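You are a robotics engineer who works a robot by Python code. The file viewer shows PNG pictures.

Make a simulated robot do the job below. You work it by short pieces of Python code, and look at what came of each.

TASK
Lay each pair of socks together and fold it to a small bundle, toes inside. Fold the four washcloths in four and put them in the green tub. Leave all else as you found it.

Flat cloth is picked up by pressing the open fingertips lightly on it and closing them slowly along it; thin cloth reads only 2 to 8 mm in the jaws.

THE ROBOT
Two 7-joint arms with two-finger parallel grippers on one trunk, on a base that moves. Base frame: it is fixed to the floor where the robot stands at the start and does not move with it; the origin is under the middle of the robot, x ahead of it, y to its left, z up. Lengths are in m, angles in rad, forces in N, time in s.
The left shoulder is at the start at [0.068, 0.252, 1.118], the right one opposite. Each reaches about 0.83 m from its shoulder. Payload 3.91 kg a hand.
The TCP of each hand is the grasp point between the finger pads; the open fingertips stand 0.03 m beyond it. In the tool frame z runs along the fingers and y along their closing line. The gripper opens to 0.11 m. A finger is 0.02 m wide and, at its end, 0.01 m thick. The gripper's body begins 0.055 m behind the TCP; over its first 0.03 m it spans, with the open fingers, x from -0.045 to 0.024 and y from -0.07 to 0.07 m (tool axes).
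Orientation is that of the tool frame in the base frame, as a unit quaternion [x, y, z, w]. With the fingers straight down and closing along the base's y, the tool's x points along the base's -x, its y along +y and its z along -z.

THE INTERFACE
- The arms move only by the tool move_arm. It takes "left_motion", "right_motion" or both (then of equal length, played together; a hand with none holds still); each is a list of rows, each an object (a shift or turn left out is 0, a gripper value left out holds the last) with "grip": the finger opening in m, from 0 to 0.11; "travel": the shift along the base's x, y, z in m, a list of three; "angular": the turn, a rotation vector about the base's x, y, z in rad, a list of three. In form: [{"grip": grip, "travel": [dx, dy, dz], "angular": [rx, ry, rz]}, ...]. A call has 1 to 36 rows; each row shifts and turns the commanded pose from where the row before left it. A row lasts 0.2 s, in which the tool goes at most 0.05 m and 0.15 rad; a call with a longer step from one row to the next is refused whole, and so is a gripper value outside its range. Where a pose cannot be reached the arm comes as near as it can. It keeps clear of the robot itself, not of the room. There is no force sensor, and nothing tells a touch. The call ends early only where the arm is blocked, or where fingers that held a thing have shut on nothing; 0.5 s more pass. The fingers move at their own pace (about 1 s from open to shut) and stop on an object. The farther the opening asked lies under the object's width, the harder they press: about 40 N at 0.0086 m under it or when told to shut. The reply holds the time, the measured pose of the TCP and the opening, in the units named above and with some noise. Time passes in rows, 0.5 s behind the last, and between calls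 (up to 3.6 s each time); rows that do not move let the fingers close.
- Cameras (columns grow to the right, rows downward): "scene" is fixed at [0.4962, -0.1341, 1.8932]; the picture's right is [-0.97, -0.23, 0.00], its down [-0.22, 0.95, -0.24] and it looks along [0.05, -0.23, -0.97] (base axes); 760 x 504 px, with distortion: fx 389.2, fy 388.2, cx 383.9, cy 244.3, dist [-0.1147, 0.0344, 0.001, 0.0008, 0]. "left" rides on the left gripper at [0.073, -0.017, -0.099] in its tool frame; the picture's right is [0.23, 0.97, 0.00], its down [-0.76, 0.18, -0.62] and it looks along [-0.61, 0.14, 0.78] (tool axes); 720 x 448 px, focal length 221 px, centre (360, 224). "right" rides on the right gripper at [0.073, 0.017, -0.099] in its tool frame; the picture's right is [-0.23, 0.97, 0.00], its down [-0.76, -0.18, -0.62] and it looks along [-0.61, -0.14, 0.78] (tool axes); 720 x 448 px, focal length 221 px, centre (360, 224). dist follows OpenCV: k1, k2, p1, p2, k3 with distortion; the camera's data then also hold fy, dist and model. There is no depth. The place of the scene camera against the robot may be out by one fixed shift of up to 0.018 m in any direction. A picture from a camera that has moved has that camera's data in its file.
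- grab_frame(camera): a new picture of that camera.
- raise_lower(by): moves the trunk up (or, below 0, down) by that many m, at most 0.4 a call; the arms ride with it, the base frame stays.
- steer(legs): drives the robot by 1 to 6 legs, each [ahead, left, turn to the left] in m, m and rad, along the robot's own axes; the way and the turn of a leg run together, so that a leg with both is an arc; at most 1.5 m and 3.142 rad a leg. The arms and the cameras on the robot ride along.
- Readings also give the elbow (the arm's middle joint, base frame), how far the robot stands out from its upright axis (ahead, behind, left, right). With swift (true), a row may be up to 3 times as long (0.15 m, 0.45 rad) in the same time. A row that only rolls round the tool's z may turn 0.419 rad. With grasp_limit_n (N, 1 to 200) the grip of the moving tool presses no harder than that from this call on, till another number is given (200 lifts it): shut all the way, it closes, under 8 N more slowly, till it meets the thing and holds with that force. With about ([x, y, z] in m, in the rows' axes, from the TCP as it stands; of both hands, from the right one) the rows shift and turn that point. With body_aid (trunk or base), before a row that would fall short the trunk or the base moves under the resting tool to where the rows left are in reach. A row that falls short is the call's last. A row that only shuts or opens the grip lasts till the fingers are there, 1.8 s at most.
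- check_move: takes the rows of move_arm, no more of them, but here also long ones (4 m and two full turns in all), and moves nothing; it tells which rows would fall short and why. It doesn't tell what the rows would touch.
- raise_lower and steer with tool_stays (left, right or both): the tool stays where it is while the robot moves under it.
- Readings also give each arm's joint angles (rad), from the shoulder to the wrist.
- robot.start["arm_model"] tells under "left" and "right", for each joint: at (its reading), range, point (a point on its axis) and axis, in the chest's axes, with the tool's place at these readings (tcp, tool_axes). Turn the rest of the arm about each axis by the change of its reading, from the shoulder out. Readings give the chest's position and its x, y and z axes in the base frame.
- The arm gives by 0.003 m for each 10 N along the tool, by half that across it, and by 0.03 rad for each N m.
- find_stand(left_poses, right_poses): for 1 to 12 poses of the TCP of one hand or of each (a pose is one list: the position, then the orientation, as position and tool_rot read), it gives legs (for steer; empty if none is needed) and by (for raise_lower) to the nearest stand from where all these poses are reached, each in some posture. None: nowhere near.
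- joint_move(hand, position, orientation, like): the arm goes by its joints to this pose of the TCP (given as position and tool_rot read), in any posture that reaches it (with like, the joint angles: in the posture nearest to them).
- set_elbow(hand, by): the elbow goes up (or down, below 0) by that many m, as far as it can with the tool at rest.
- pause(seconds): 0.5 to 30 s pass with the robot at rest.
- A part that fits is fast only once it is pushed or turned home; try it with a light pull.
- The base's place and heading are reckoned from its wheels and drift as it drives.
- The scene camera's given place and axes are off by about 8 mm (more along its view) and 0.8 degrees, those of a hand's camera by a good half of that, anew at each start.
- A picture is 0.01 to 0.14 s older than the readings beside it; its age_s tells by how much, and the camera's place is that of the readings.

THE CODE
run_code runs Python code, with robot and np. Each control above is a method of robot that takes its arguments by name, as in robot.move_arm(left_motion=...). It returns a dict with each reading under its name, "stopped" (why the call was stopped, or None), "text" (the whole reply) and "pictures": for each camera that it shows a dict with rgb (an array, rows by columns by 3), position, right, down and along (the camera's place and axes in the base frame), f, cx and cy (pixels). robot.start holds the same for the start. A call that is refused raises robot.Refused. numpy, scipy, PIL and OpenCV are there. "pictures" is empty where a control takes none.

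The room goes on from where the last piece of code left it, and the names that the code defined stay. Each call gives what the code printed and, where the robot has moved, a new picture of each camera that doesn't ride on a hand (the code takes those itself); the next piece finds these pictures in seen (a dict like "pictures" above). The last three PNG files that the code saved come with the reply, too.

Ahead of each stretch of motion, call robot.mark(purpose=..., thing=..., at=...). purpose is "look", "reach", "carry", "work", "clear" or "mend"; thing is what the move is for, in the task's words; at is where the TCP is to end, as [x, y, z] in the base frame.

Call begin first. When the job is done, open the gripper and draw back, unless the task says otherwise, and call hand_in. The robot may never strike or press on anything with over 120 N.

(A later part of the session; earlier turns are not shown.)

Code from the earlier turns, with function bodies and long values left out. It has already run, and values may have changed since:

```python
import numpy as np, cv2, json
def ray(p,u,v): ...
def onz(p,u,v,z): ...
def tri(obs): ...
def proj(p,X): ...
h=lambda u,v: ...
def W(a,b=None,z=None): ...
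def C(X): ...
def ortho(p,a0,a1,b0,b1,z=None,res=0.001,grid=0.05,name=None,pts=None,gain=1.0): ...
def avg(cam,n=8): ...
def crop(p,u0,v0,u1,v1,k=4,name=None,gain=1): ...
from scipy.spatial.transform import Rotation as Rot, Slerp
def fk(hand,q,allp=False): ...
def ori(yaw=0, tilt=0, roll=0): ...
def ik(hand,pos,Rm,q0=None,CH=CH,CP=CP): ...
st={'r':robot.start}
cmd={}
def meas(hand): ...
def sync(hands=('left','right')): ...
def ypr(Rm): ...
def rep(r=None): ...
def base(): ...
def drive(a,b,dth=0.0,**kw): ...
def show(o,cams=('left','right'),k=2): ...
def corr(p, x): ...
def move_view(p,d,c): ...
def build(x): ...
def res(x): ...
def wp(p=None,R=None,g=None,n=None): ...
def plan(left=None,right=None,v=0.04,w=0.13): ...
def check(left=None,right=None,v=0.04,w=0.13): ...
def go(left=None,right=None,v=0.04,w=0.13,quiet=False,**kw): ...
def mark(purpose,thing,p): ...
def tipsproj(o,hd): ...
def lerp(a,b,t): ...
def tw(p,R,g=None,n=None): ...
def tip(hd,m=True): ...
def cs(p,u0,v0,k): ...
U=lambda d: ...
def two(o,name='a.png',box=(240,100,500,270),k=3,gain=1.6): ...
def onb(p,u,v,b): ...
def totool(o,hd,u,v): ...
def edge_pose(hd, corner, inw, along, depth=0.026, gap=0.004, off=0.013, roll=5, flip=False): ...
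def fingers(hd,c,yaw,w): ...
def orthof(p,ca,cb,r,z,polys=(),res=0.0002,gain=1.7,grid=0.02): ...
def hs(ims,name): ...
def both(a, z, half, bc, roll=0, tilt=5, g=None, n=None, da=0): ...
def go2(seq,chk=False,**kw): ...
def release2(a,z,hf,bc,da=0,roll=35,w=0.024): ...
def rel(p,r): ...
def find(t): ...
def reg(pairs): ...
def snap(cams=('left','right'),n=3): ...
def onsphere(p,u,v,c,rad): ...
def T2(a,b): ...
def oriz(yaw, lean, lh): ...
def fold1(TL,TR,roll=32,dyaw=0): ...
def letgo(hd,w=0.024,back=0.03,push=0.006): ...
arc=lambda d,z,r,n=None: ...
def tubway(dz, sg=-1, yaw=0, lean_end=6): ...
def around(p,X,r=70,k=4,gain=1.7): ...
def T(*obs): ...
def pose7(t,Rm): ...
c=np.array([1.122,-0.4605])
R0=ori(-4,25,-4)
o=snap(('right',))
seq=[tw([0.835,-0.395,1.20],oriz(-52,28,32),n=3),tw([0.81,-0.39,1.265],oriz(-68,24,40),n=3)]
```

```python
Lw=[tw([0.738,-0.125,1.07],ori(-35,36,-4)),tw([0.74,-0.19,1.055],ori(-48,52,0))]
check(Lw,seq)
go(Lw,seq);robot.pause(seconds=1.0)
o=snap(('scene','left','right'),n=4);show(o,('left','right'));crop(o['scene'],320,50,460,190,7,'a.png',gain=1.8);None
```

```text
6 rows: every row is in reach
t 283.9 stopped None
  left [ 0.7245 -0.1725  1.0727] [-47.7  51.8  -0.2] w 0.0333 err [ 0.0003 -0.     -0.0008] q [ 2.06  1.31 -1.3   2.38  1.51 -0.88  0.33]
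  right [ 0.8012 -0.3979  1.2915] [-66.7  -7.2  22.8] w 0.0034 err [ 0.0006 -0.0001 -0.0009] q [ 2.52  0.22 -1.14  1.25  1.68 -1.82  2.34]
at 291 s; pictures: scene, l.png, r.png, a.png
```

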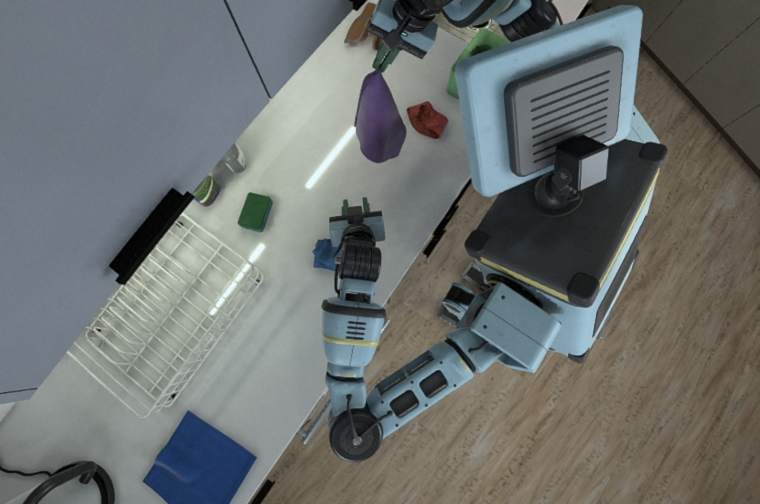

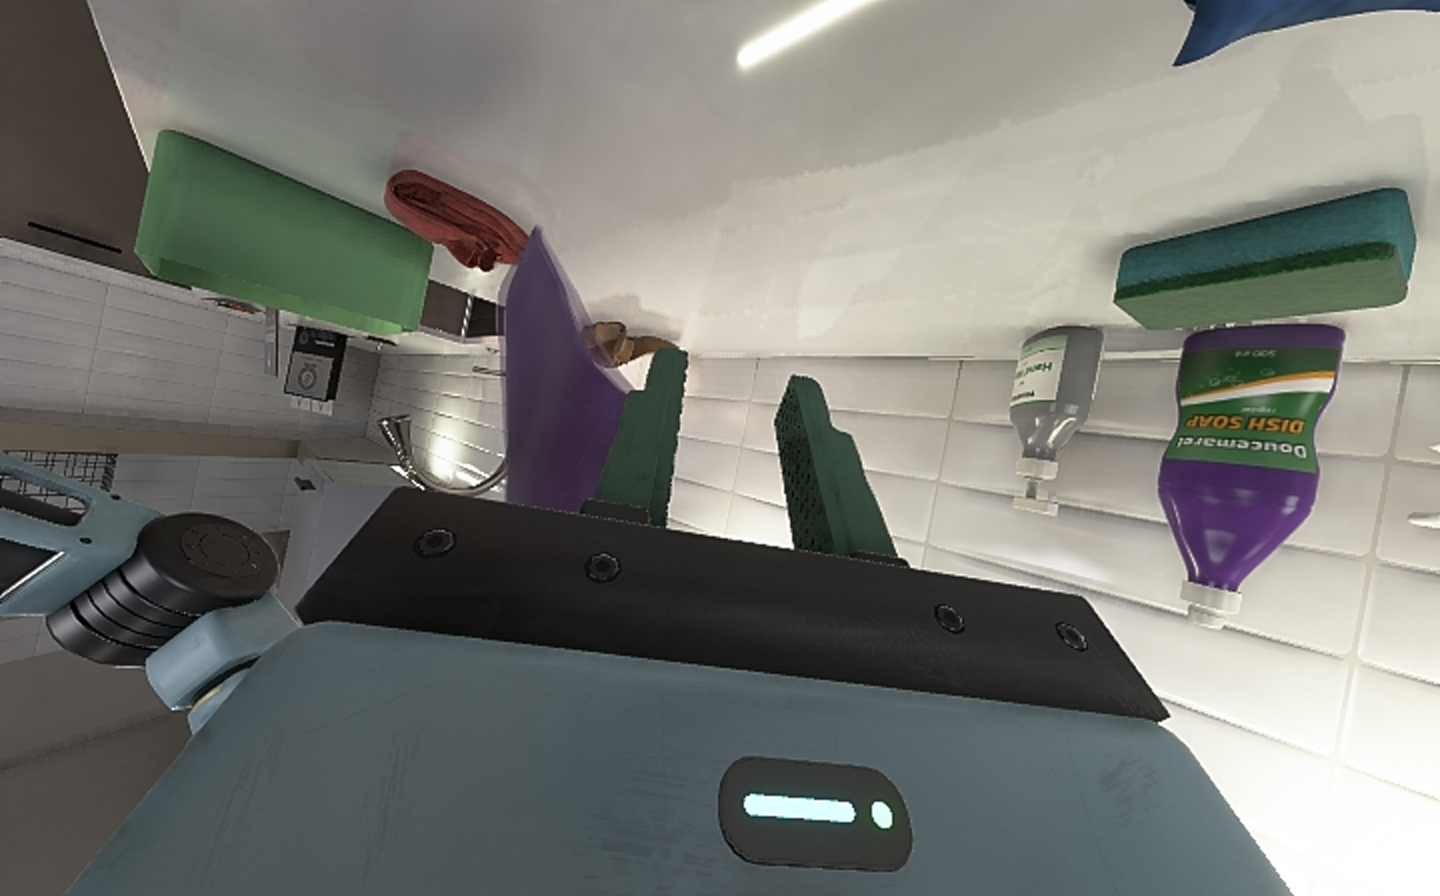

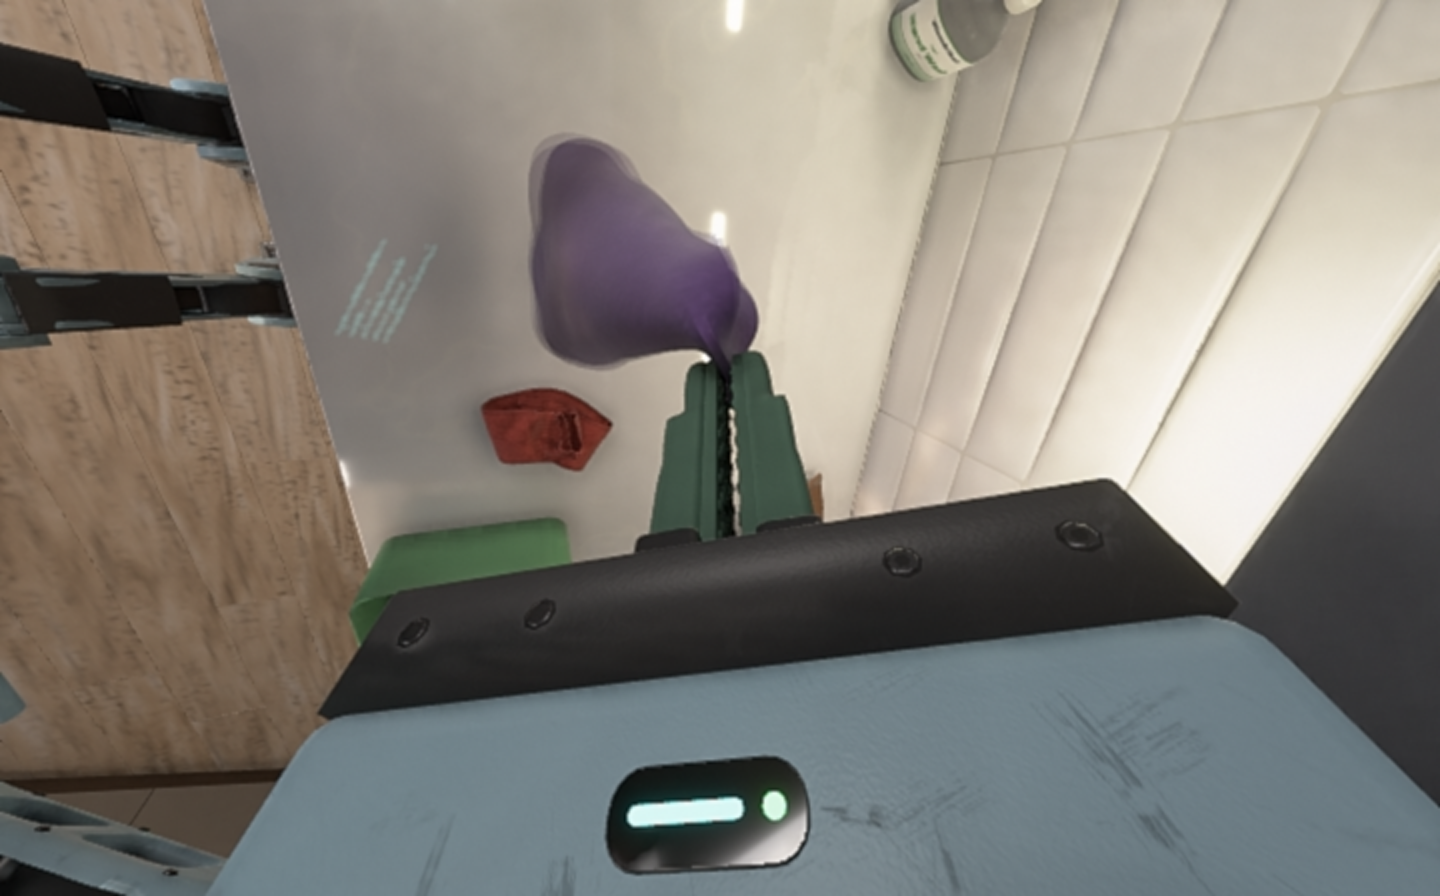

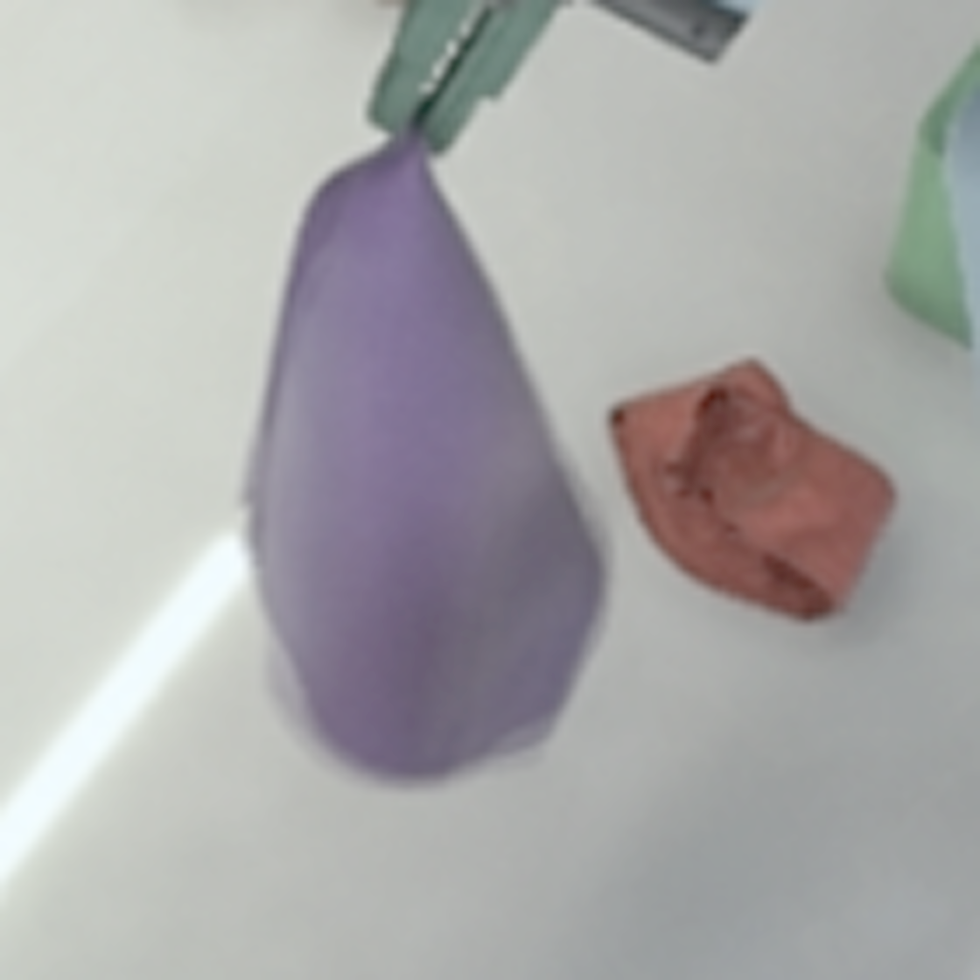

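```python
o=snap(('scene','left','right'),n=2)
hs([crop(o['scene'],340,55,430,175,7,gain=1.8),crop(o['left'],230,100,350,260,5,gain=2.2),crop(o['right'],250,55,400,200,4,gain=2)],'a.png')
```

```text
at 292 s; pictures: a.png
```

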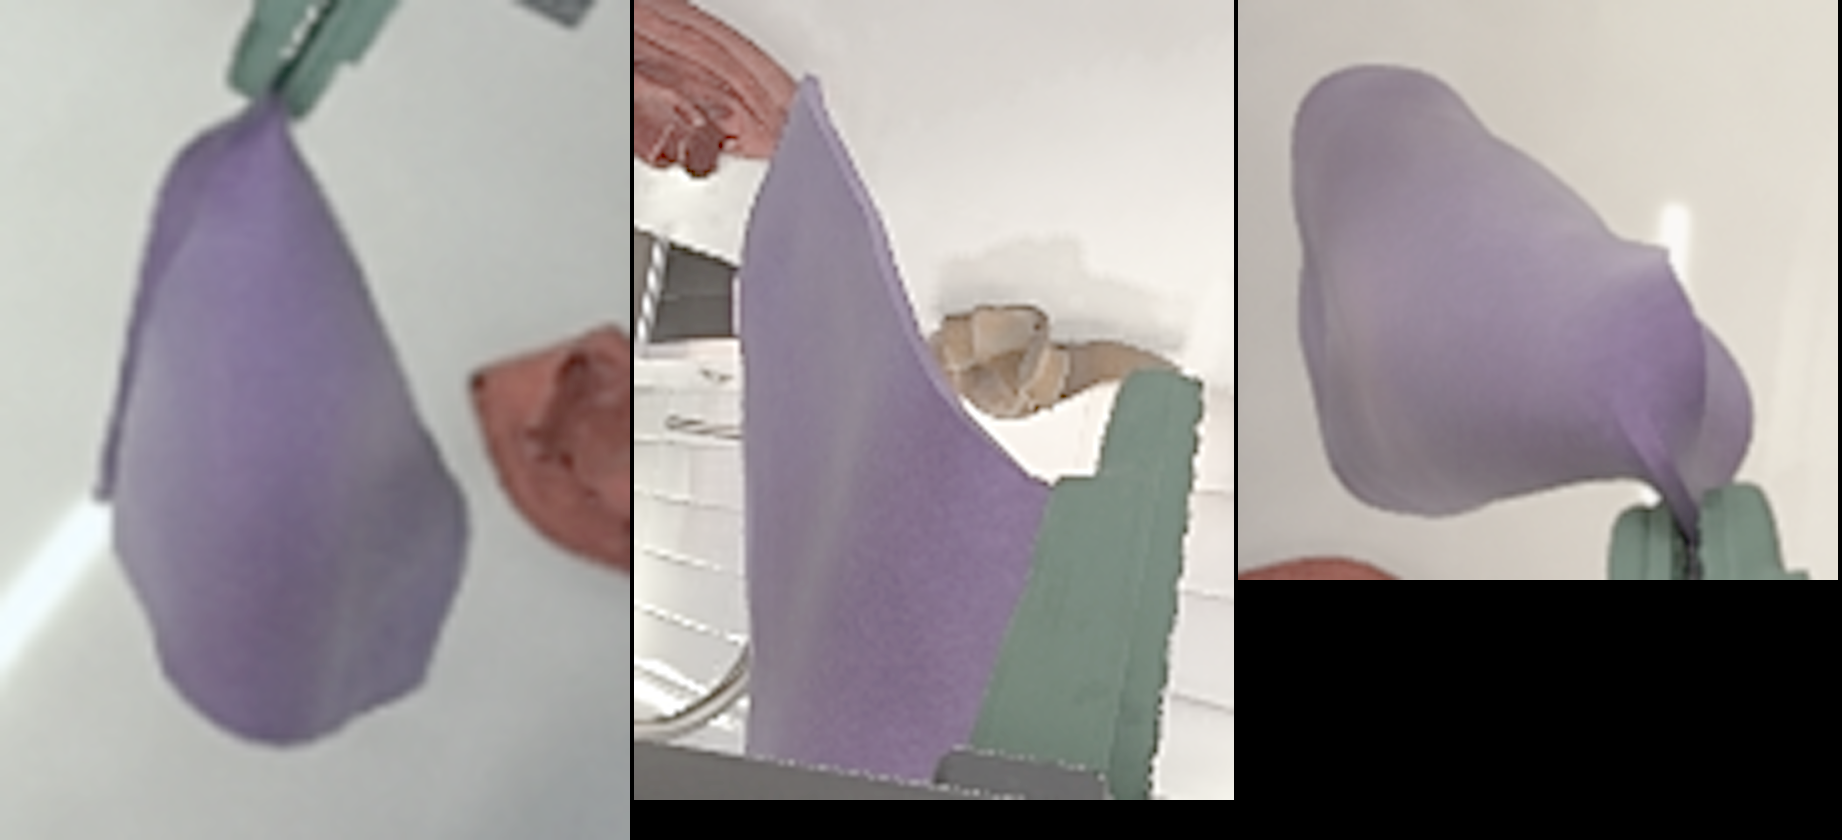

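```python
fs=cs(o['scene'],340,55,7);fl=cs(o['left'],230,100,5);fr=cs(o['right'],250,55,4)
t0=tip('right');print(t0)
print('side',T(fs(100,497),fr(427,250)),[np.round(onsphere(*fs(100,497),t0,r),3) for r in(0.22,0.235)])
print('bottom',T(fs(425,680),fl(176,75)))
for uv in[(115,540),(160,660),(280,745),(468,530)]: print(uv,[np.round(onsphere(*fs(*uv),t0,r),3) for r in(0.235,0.26)])
for uv in[(427,250),(510,400),(130,70),(190,515)]: print('r',uv,[np.round(onsphere(*fr(*uv),t0,r),3) for r in(0.1,0.235,0.26)])
print(np.round(C(o['scene']['position']),3),np.round(C(o['right']['position']),3))
print(robot.start['arm_model']['right'])
```

```text
[ 0.8105 -0.3901  1.2641]
side (array([ 0.8587, -0.3401,  1.0685]), [0.0077, 0.0077]) [array([ 0.857, -0.347,  1.053]), array([ 0.863, -0.354,  1.038])]
bottom (array([ 0.7496, -0.3975,  0.9543]), [0.0011, 0.0011])
(115, 540) [array([ 0.849, -0.343,  1.037]), array([ 0.859, -0.354,  1.011])]
(160, 660) [array([ 0.805, -0.311,  1.043]), array([ 0.816, -0.323,  1.013])]
(280, 745) [array([ 0.749, -0.303,  1.055]), array([ 0.759, -0.317,  1.02 ])]
(468, 530) [array([ 0.747, -0.417,  1.039]), array([ 0.755, -0.431,  1.013])]
r (427, 250) [array([ 0.829, -0.343,  1.178]), array([ 0.875, -0.338,  1.044]), array([ 0.884, -0.337,  1.02 ])]
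r (510, 400) [array([ 0.856, -0.376,  1.176]), array([ 0.913, -0.39 ,  1.053]), array([ 0.924, -0.392,  1.03 ])]
r (130, 70) [array([ 0.763, -0.322,  1.209]), array([ 0.77 , -0.298,  1.052]), array([ 0.772, -0.294,  1.026])]
r (190, 515) [array([ 0.774, -0.408,  1.172]), array([ 0.787, -0.443,  1.036]), array([ 0.79 , -0.449,  1.012])]
[0.499 0.035 1.899] [ 0.753 -0.351  1.395]
{'at': [0.90024, 1.97117, -0.16528, 2.02685, 2.02493, -1.63345, 0.35378], 'range': [[-1.15192, 2.96706], [-0.40143, 2.56563], [-2.56563, 2.56563], [0.03491, 2.51327], [-2.86234, 2.86234], [-2.00713, 2.00713], [-3.00197, 3.00197]], 'point': [[0.02, -0.182, 0.0], [0.02, -0.252, 0.0], [-0.0105, -0.3439, 0.0242], [-0.0597, -0.5604, 0.101], [0.0196, -0.5518, 0.1659], [0.1849, -0.4792, 0.2709], [0.2111, -0.4787, 0.2225]], 'axis': [[0.0, -1.0, 0.0], [-0.6214, 0.0, -0.7835], [-0.3054, -0.9209, 0.2422], [-0.6095, 0.3844, 0.6934], [0.7914, 0.348, 0.5027], [0.3105, -0.937, 0.1599], [0.4761, 0.0077, -0.8794]], 'slides': [False, False, False, False, False, False, False], 'tcp': [0.2753, -0.4777, 0.1038], 'tool_axes': [[-0.8794, -0.0029, -0.4761], [-0.0062, 1.0, 0.0054], [0.4761, 0.0077, -0.8794]]}
at 292 s; pictures: none, as the robot has not moved
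```

```python
seq=[tw([0.808,-0.39,1.268],oriz(-25,21,35)),tw([0.805,-0.385,1.27],oriz(25,19,30)),tw([0.80,-0.38,1.27],oriz(72,17,25))]
check(right=seq)
go(right=seq);robot.pause(seconds=1.5)
o=snap(('scene','left','right'),n=1);o=snap(('scene','left','right'),n=2)
hs([crop(o['scene'],340,55,430,185,7,gain=1.8),crop(o['left'],230,100,350,260,5,gain=2.2),crop(o['right'],270,55,450,235,3,gain=2)],'a.png')
```

```text
20 rows: every row is in reach
t 296.6 stopped None
  left [ 0.7252 -0.1724  1.0731] [-47.6  51.8  -0.4] w 0.0333 err [ 0.001   0.     -0.0004] q [ 2.06  1.3  -1.3   2.38  1.51 -0.88  0.33]
  right [ 0.793  -0.3831  1.2978] [ 73.5  11.3 -12.5] w 0.0034 err [ 0.001   0.0006 -0.0009] q [ 2.61  0.1  -1.22  1.09  1.72 -1.92 -0.16]
at 300 s; pictures: scene, a.png
```

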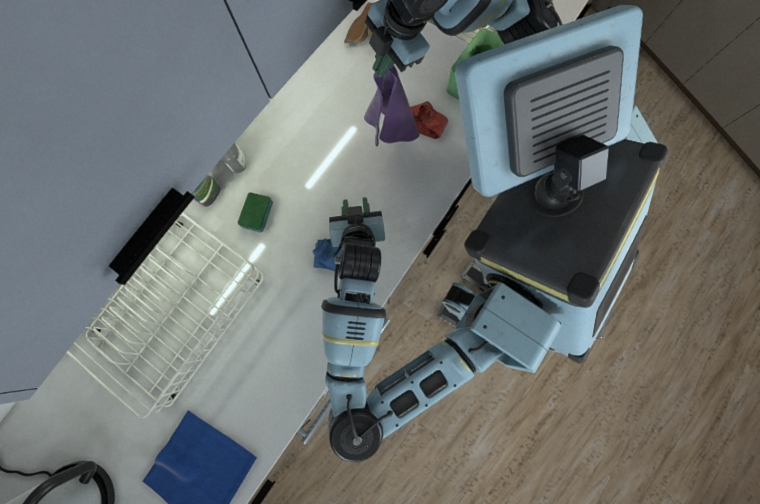

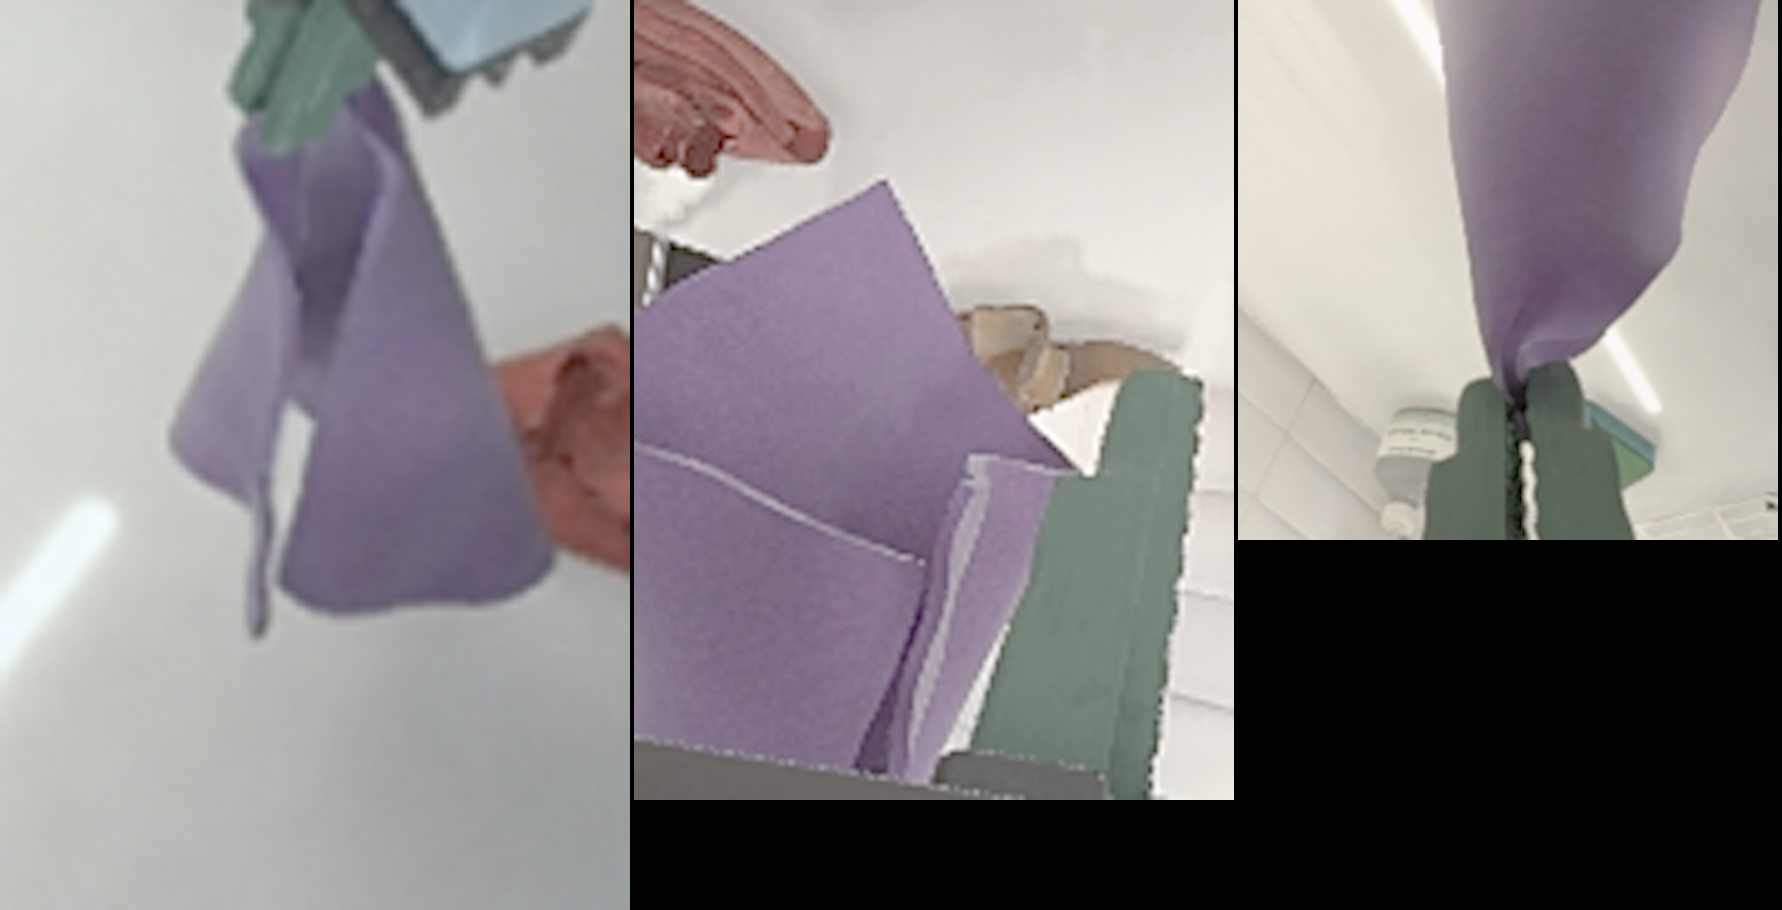

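```python
fs=cs(o['scene'],340,55,7);fl=cs(o['left'],230,100,5)
t0=tip('right');print(t0)
A,e=T(fs(258,637),fl(341,457));print('A',A,e,np.linalg.norm(A-t0),np.round(onsphere(*fs(258,637),t0,0.235),3))
B,e=T(fs(280,578),fl(291,565));print('B',B,e,np.linalg.norm(B-t0))
print('A2',T(fs(250,505),fl(430,475)))
print('A up',T(fs(275,400),fl(275,770)))
print(np.round(C(o['left']['position']),3))
o2=snap(('scene','left'),n=1)
hs([crop(o2['scene'],355,110,405,160,14,gain=1.8),crop(o2['left'],260,170,350,260,9,gain=2.4)],'a.png')
```

```text
[ 0.8009 -0.3794  1.2691]
A [ 0.7819 -0.3356  1.0469] [0.0008, 0.0008] 0.22725882931183972 [ 0.784 -0.34   1.038]
B [ 0.7796 -0.3454  1.0758] [0.0013, 0.0013] 0.1974069133319891
A2 (array([ 0.8253, -0.3735,  1.0407]), [0.0114, 0.0114])
A up (array([ 0.8006, -0.3701,  1.1334]), [0.0033, 0.0033])
[ 0.626 -0.093  1.076]
at 300 s; pictures: a.png
```

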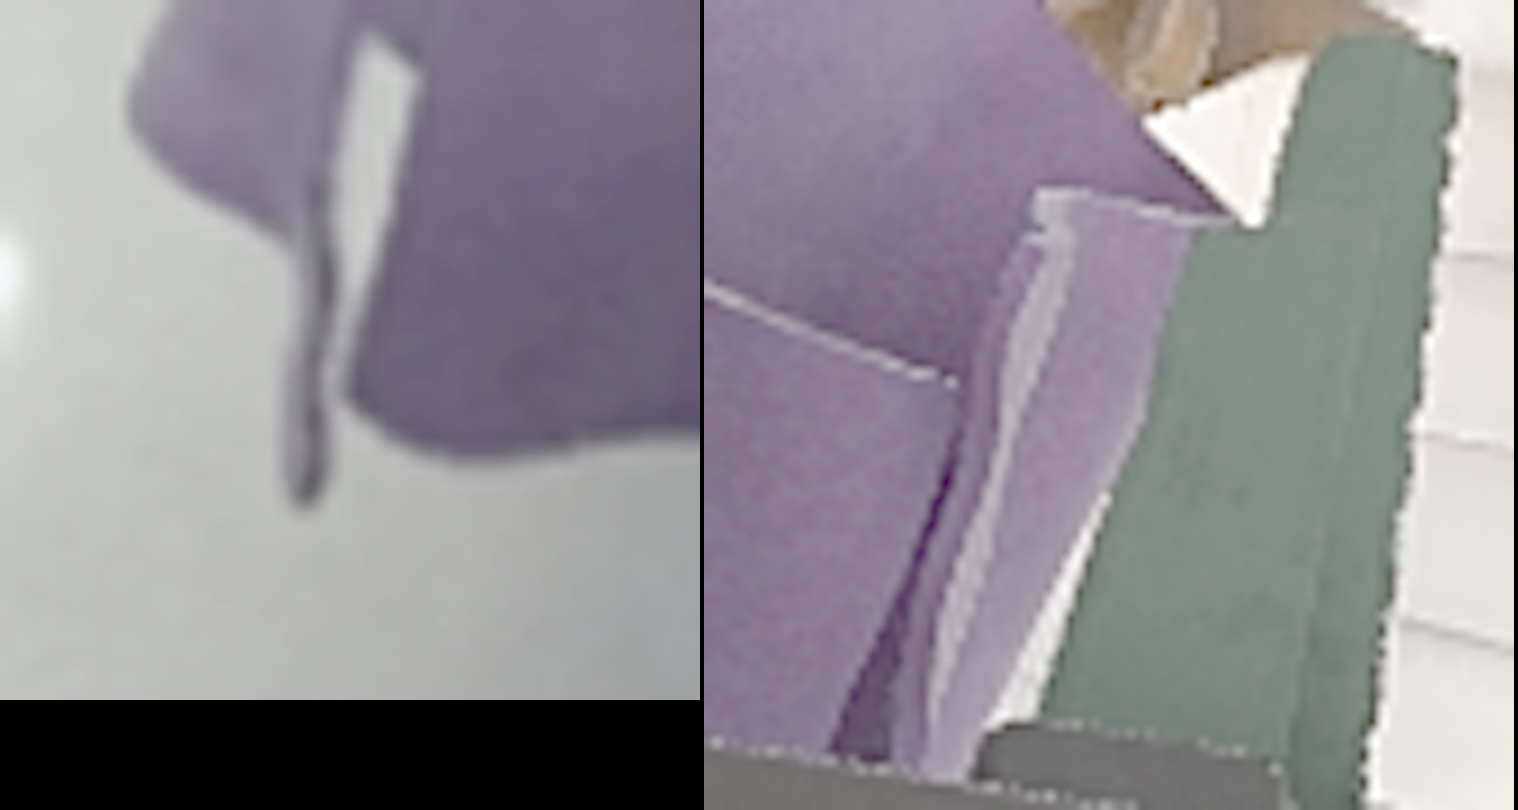

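```python
RL=ori(-48,58,0);fd=RL[:,2];fw=-RL[:,0];print(fd,fw)
Tg=A+0.019*fd+0.010*fw;print(Tg)
seq=[tw(Tg-0.075*fd,RL,0.03),tw(Tg-0.035*fd,RL,n=2)]
check(left=seq+[tw(Tg,RL)])
mark('reach','purple washcloth',Tg-0.03*fd)
go(left=seq)
o=snap(('scene','left'),n=2)
hs([crop(o['scene'],345,100,415,190,10,gain=1.8),crop(o['left'],290,120,430,260,7,gain=2.4)],'a.png')
```

```text
[ 0.5675 -0.6302 -0.5299] [ 0.3546 -0.3938  0.848 ]
[ 0.7962 -0.3515  1.0453]
6 rows: every row is in reach
t 301.1 stopped None
  left [ 0.7602 -0.3114  1.0798] [-47.7  57.8  -0.3] w 0.0302 err [ 0.0009 -0.0009  0.    ] q [ 2.08  0.84 -1.37  2.29  1.05 -0.93  0.81]
  right [ 0.7929 -0.3833  1.2977] [ 73.3  11.4 -12.6] w 0.0034 err [ 0.0008  0.0004 -0.001 ] q [ 2.61  0.1  -1.22  1.09  1.72 -1.92 -0.15]
at 302 s; pictures: scene, a.png
```

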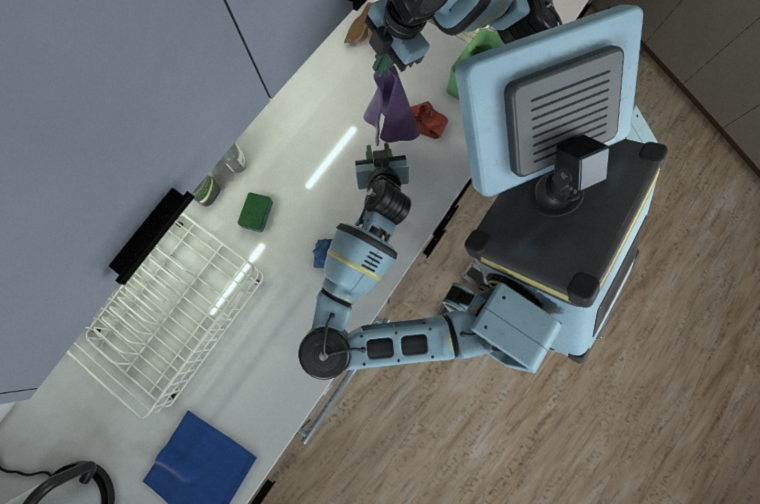

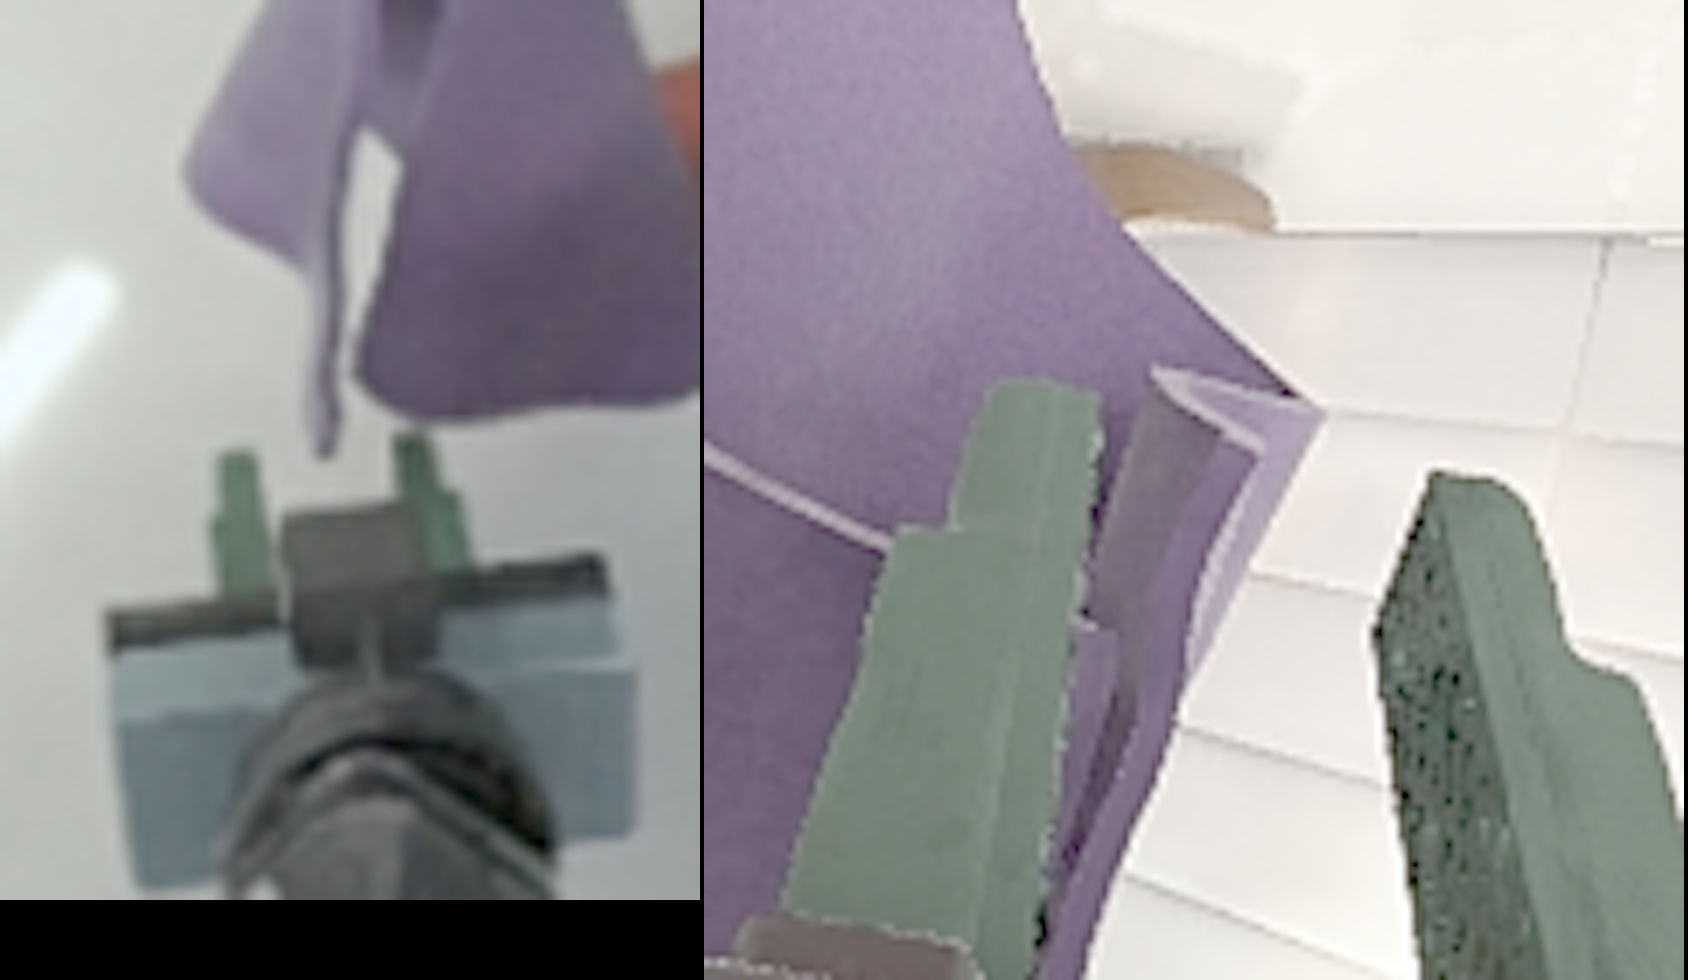

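```python
fs=cs(o['scene'],345,100,10);fl2=cs(o['left'],290,120,7)
A2,e=T(fs(323,458),fl2(1263-704,455));print(A2,e,T(fl(341,457),fl2(1263-704,455)))
B2,e=T(fs(358,385),fl2(1115-704,630));print(B2,e)
An=(A+A2)/2
Tg=An+0.019*fd+0.010*fw;print(Tg)
go(left=[tw(Tg,RL,n=3)],quiet=True)
o=snap(('scene','left'),n=1)
hs([crop(o['scene'],345,100,415,190,10,gain=1.8),crop(o['left'],290,120,430,260,7,gain=2.4)],'a.png')
```

```text
[ 0.7786 -0.332   1.0557] [0.0015, 0.0015] (array([ 0.7793, -0.3304,  1.0516]), [0.004, 0.004])
[ 0.7763 -0.3443  1.0758] [0.0011, 0.0011]
[ 0.7946 -0.3497  1.0497]
at 303 s; pictures: scene, a.png
```

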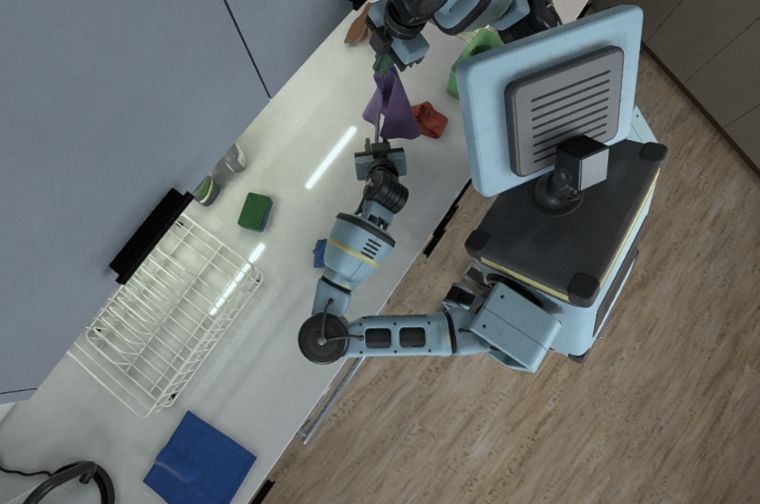

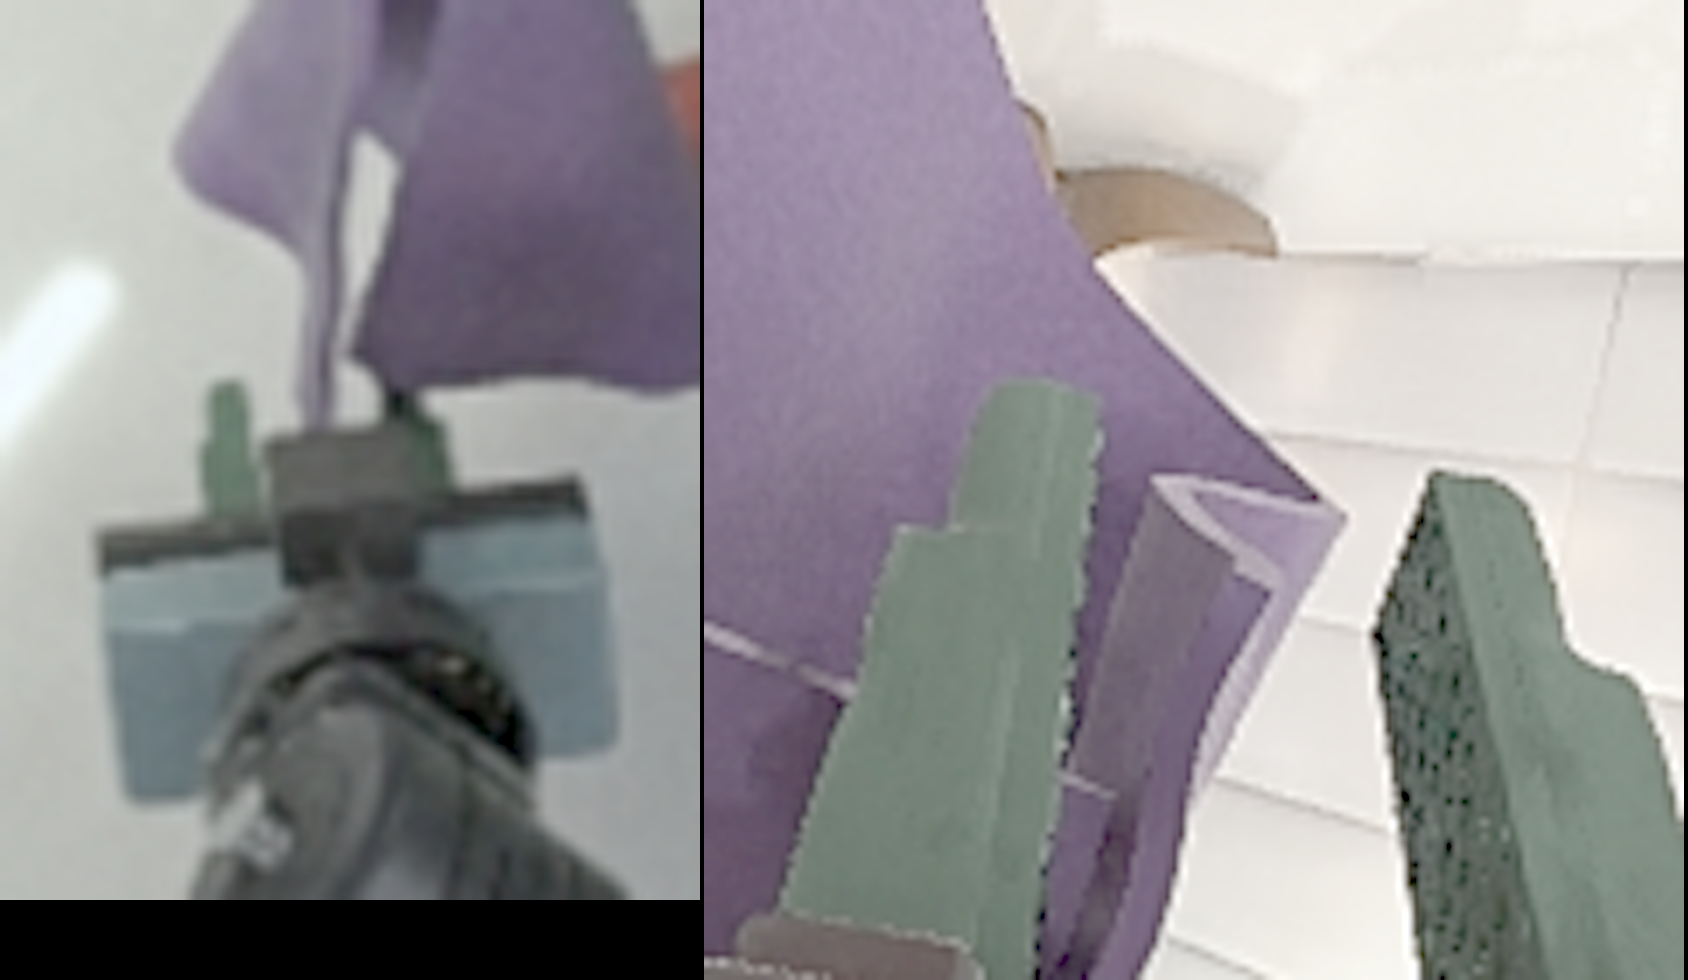

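```python
go(left=[wp(g=0.0,n=4),wp(n=2)])
assert 0.001<st['r']['left_width']<0.008
def level(PL,PR,yawL,tiltL,RR0,bc=-0.305,a=0.70,z=1.18,half=0.104):
    c0=(PL+PR)/2;d0=PL-PR;th0=np.arctan2(d0[1],-d0[2]);seq=[]
    Lf,Rf=both(a,z,half,bc,0,10)
    for f in(0.25,0.5,0.75):
        th=th0+(np.pi/2-th0)*f;c=lerp(c0,[a,bc,z],f);hl=0.100
        d=np.array([d0[0]/2*(1-f),hl*np.sin(th),-hl*np.cos(th)])
        Rr=Rot.from_rotvec(Rot.from_matrix(Rf['R']@RR0.T).as_rotvec()*f).as_matrix()@RR0
        seq.append((tw(c+d,ori(yawL+(-90-yawL)*f,tiltL+(10-tiltL)*f,0),n=3),tw(c-d,Rr,n=3)))
    Lf['n']=3;seq.append((Lf,Rf));return seq
seq=level(tip('left',False),tip('right',False),-48,58,cmd['right'][1])
for s in seq: print(np.round(s[0]['p']+0.03*s[0]['R'][:,2],3),np.round(s[1]['p']+0.03*s[1]['R'][:,2],3))
check([s[0] for s in seq],[s[1] for s in seq])
o=snap(('left',),n=1);crop(o['left'],290,120,430,260,6,'a.png',gain=2.4);None
```

```text
t 304.7 stopped None
  left [ 0.7784 -0.331   1.0649] [-47.7  57.8  -0.3] w 0.0027 err [ 0.0008 -0.0002 -0.0007] q [ 2.04  0.76 -1.39  2.21  0.99 -0.92  0.81]
  right [ 0.7932 -0.3834  1.2976] [ 73.3  11.4 -12.6] w 0.0034 err [ 0.0011  0.0003 -0.0011] q [ 2.61  0.1  -1.22  1.09  1.72 -1.92 -0.16]
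[ 0.771 -0.302  1.077] [ 0.775 -0.397  1.253]
[ 0.747 -0.26   1.104] [ 0.75  -0.41   1.236]
[ 0.724 -0.226  1.14 ] [ 0.725 -0.414  1.21 ]
[ 0.7   -0.201  1.18 ] [ 0.7   -0.409  1.18 ]
12 rows: every row is in reach
at 305 s; pictures: scene, a.png
```

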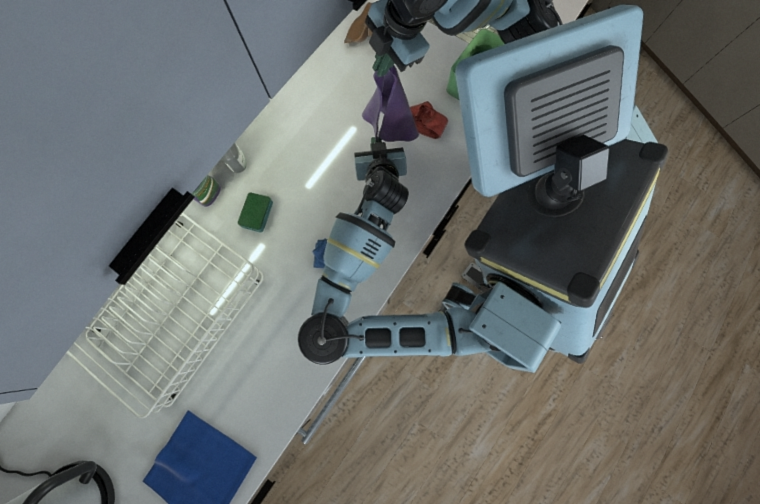

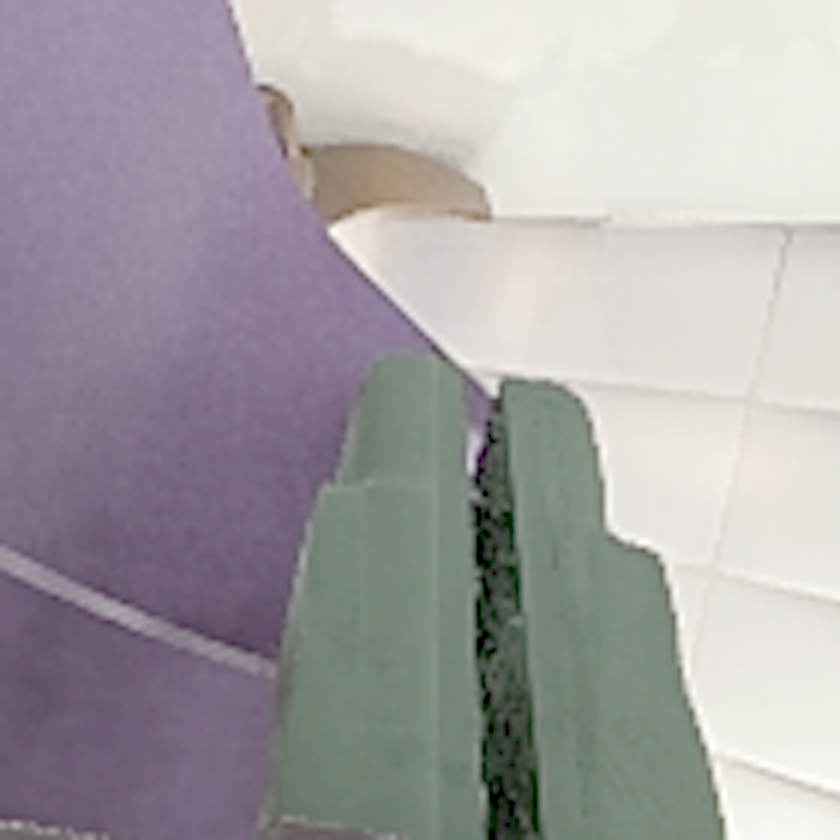

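```python
for s,dz in zip(seq,(0.014,0.022,0.016,0)):
    for q in s: q['p'][2]+=dz
mark('work','purple washcloth',[0.70,-0.196,1.21])
go2(seq)
o=snap(('scene','left','right'),n=1);show(o,('left','right'))
```

```text
t 307.7 stopped None
  left [ 0.7011 -0.1969  1.2098] [-89.8   9.7  -0.1] w 0.0025 err [ 0.0011 -0.0011  0.0003] q [ 2.51  0.72 -1.28  1.76  2.13 -1.89 -0.32]
  right [ 0.7009 -0.414   1.2086] [90.1 10.1 -0.1] w 0.0034 err [ 0.0009  0.0002 -0.0009] q [ 2.48  0.36 -1.24  1.63  2.05 -1.82 -0.13]
at 309 s; pictures: scene, l.png, r.png
```

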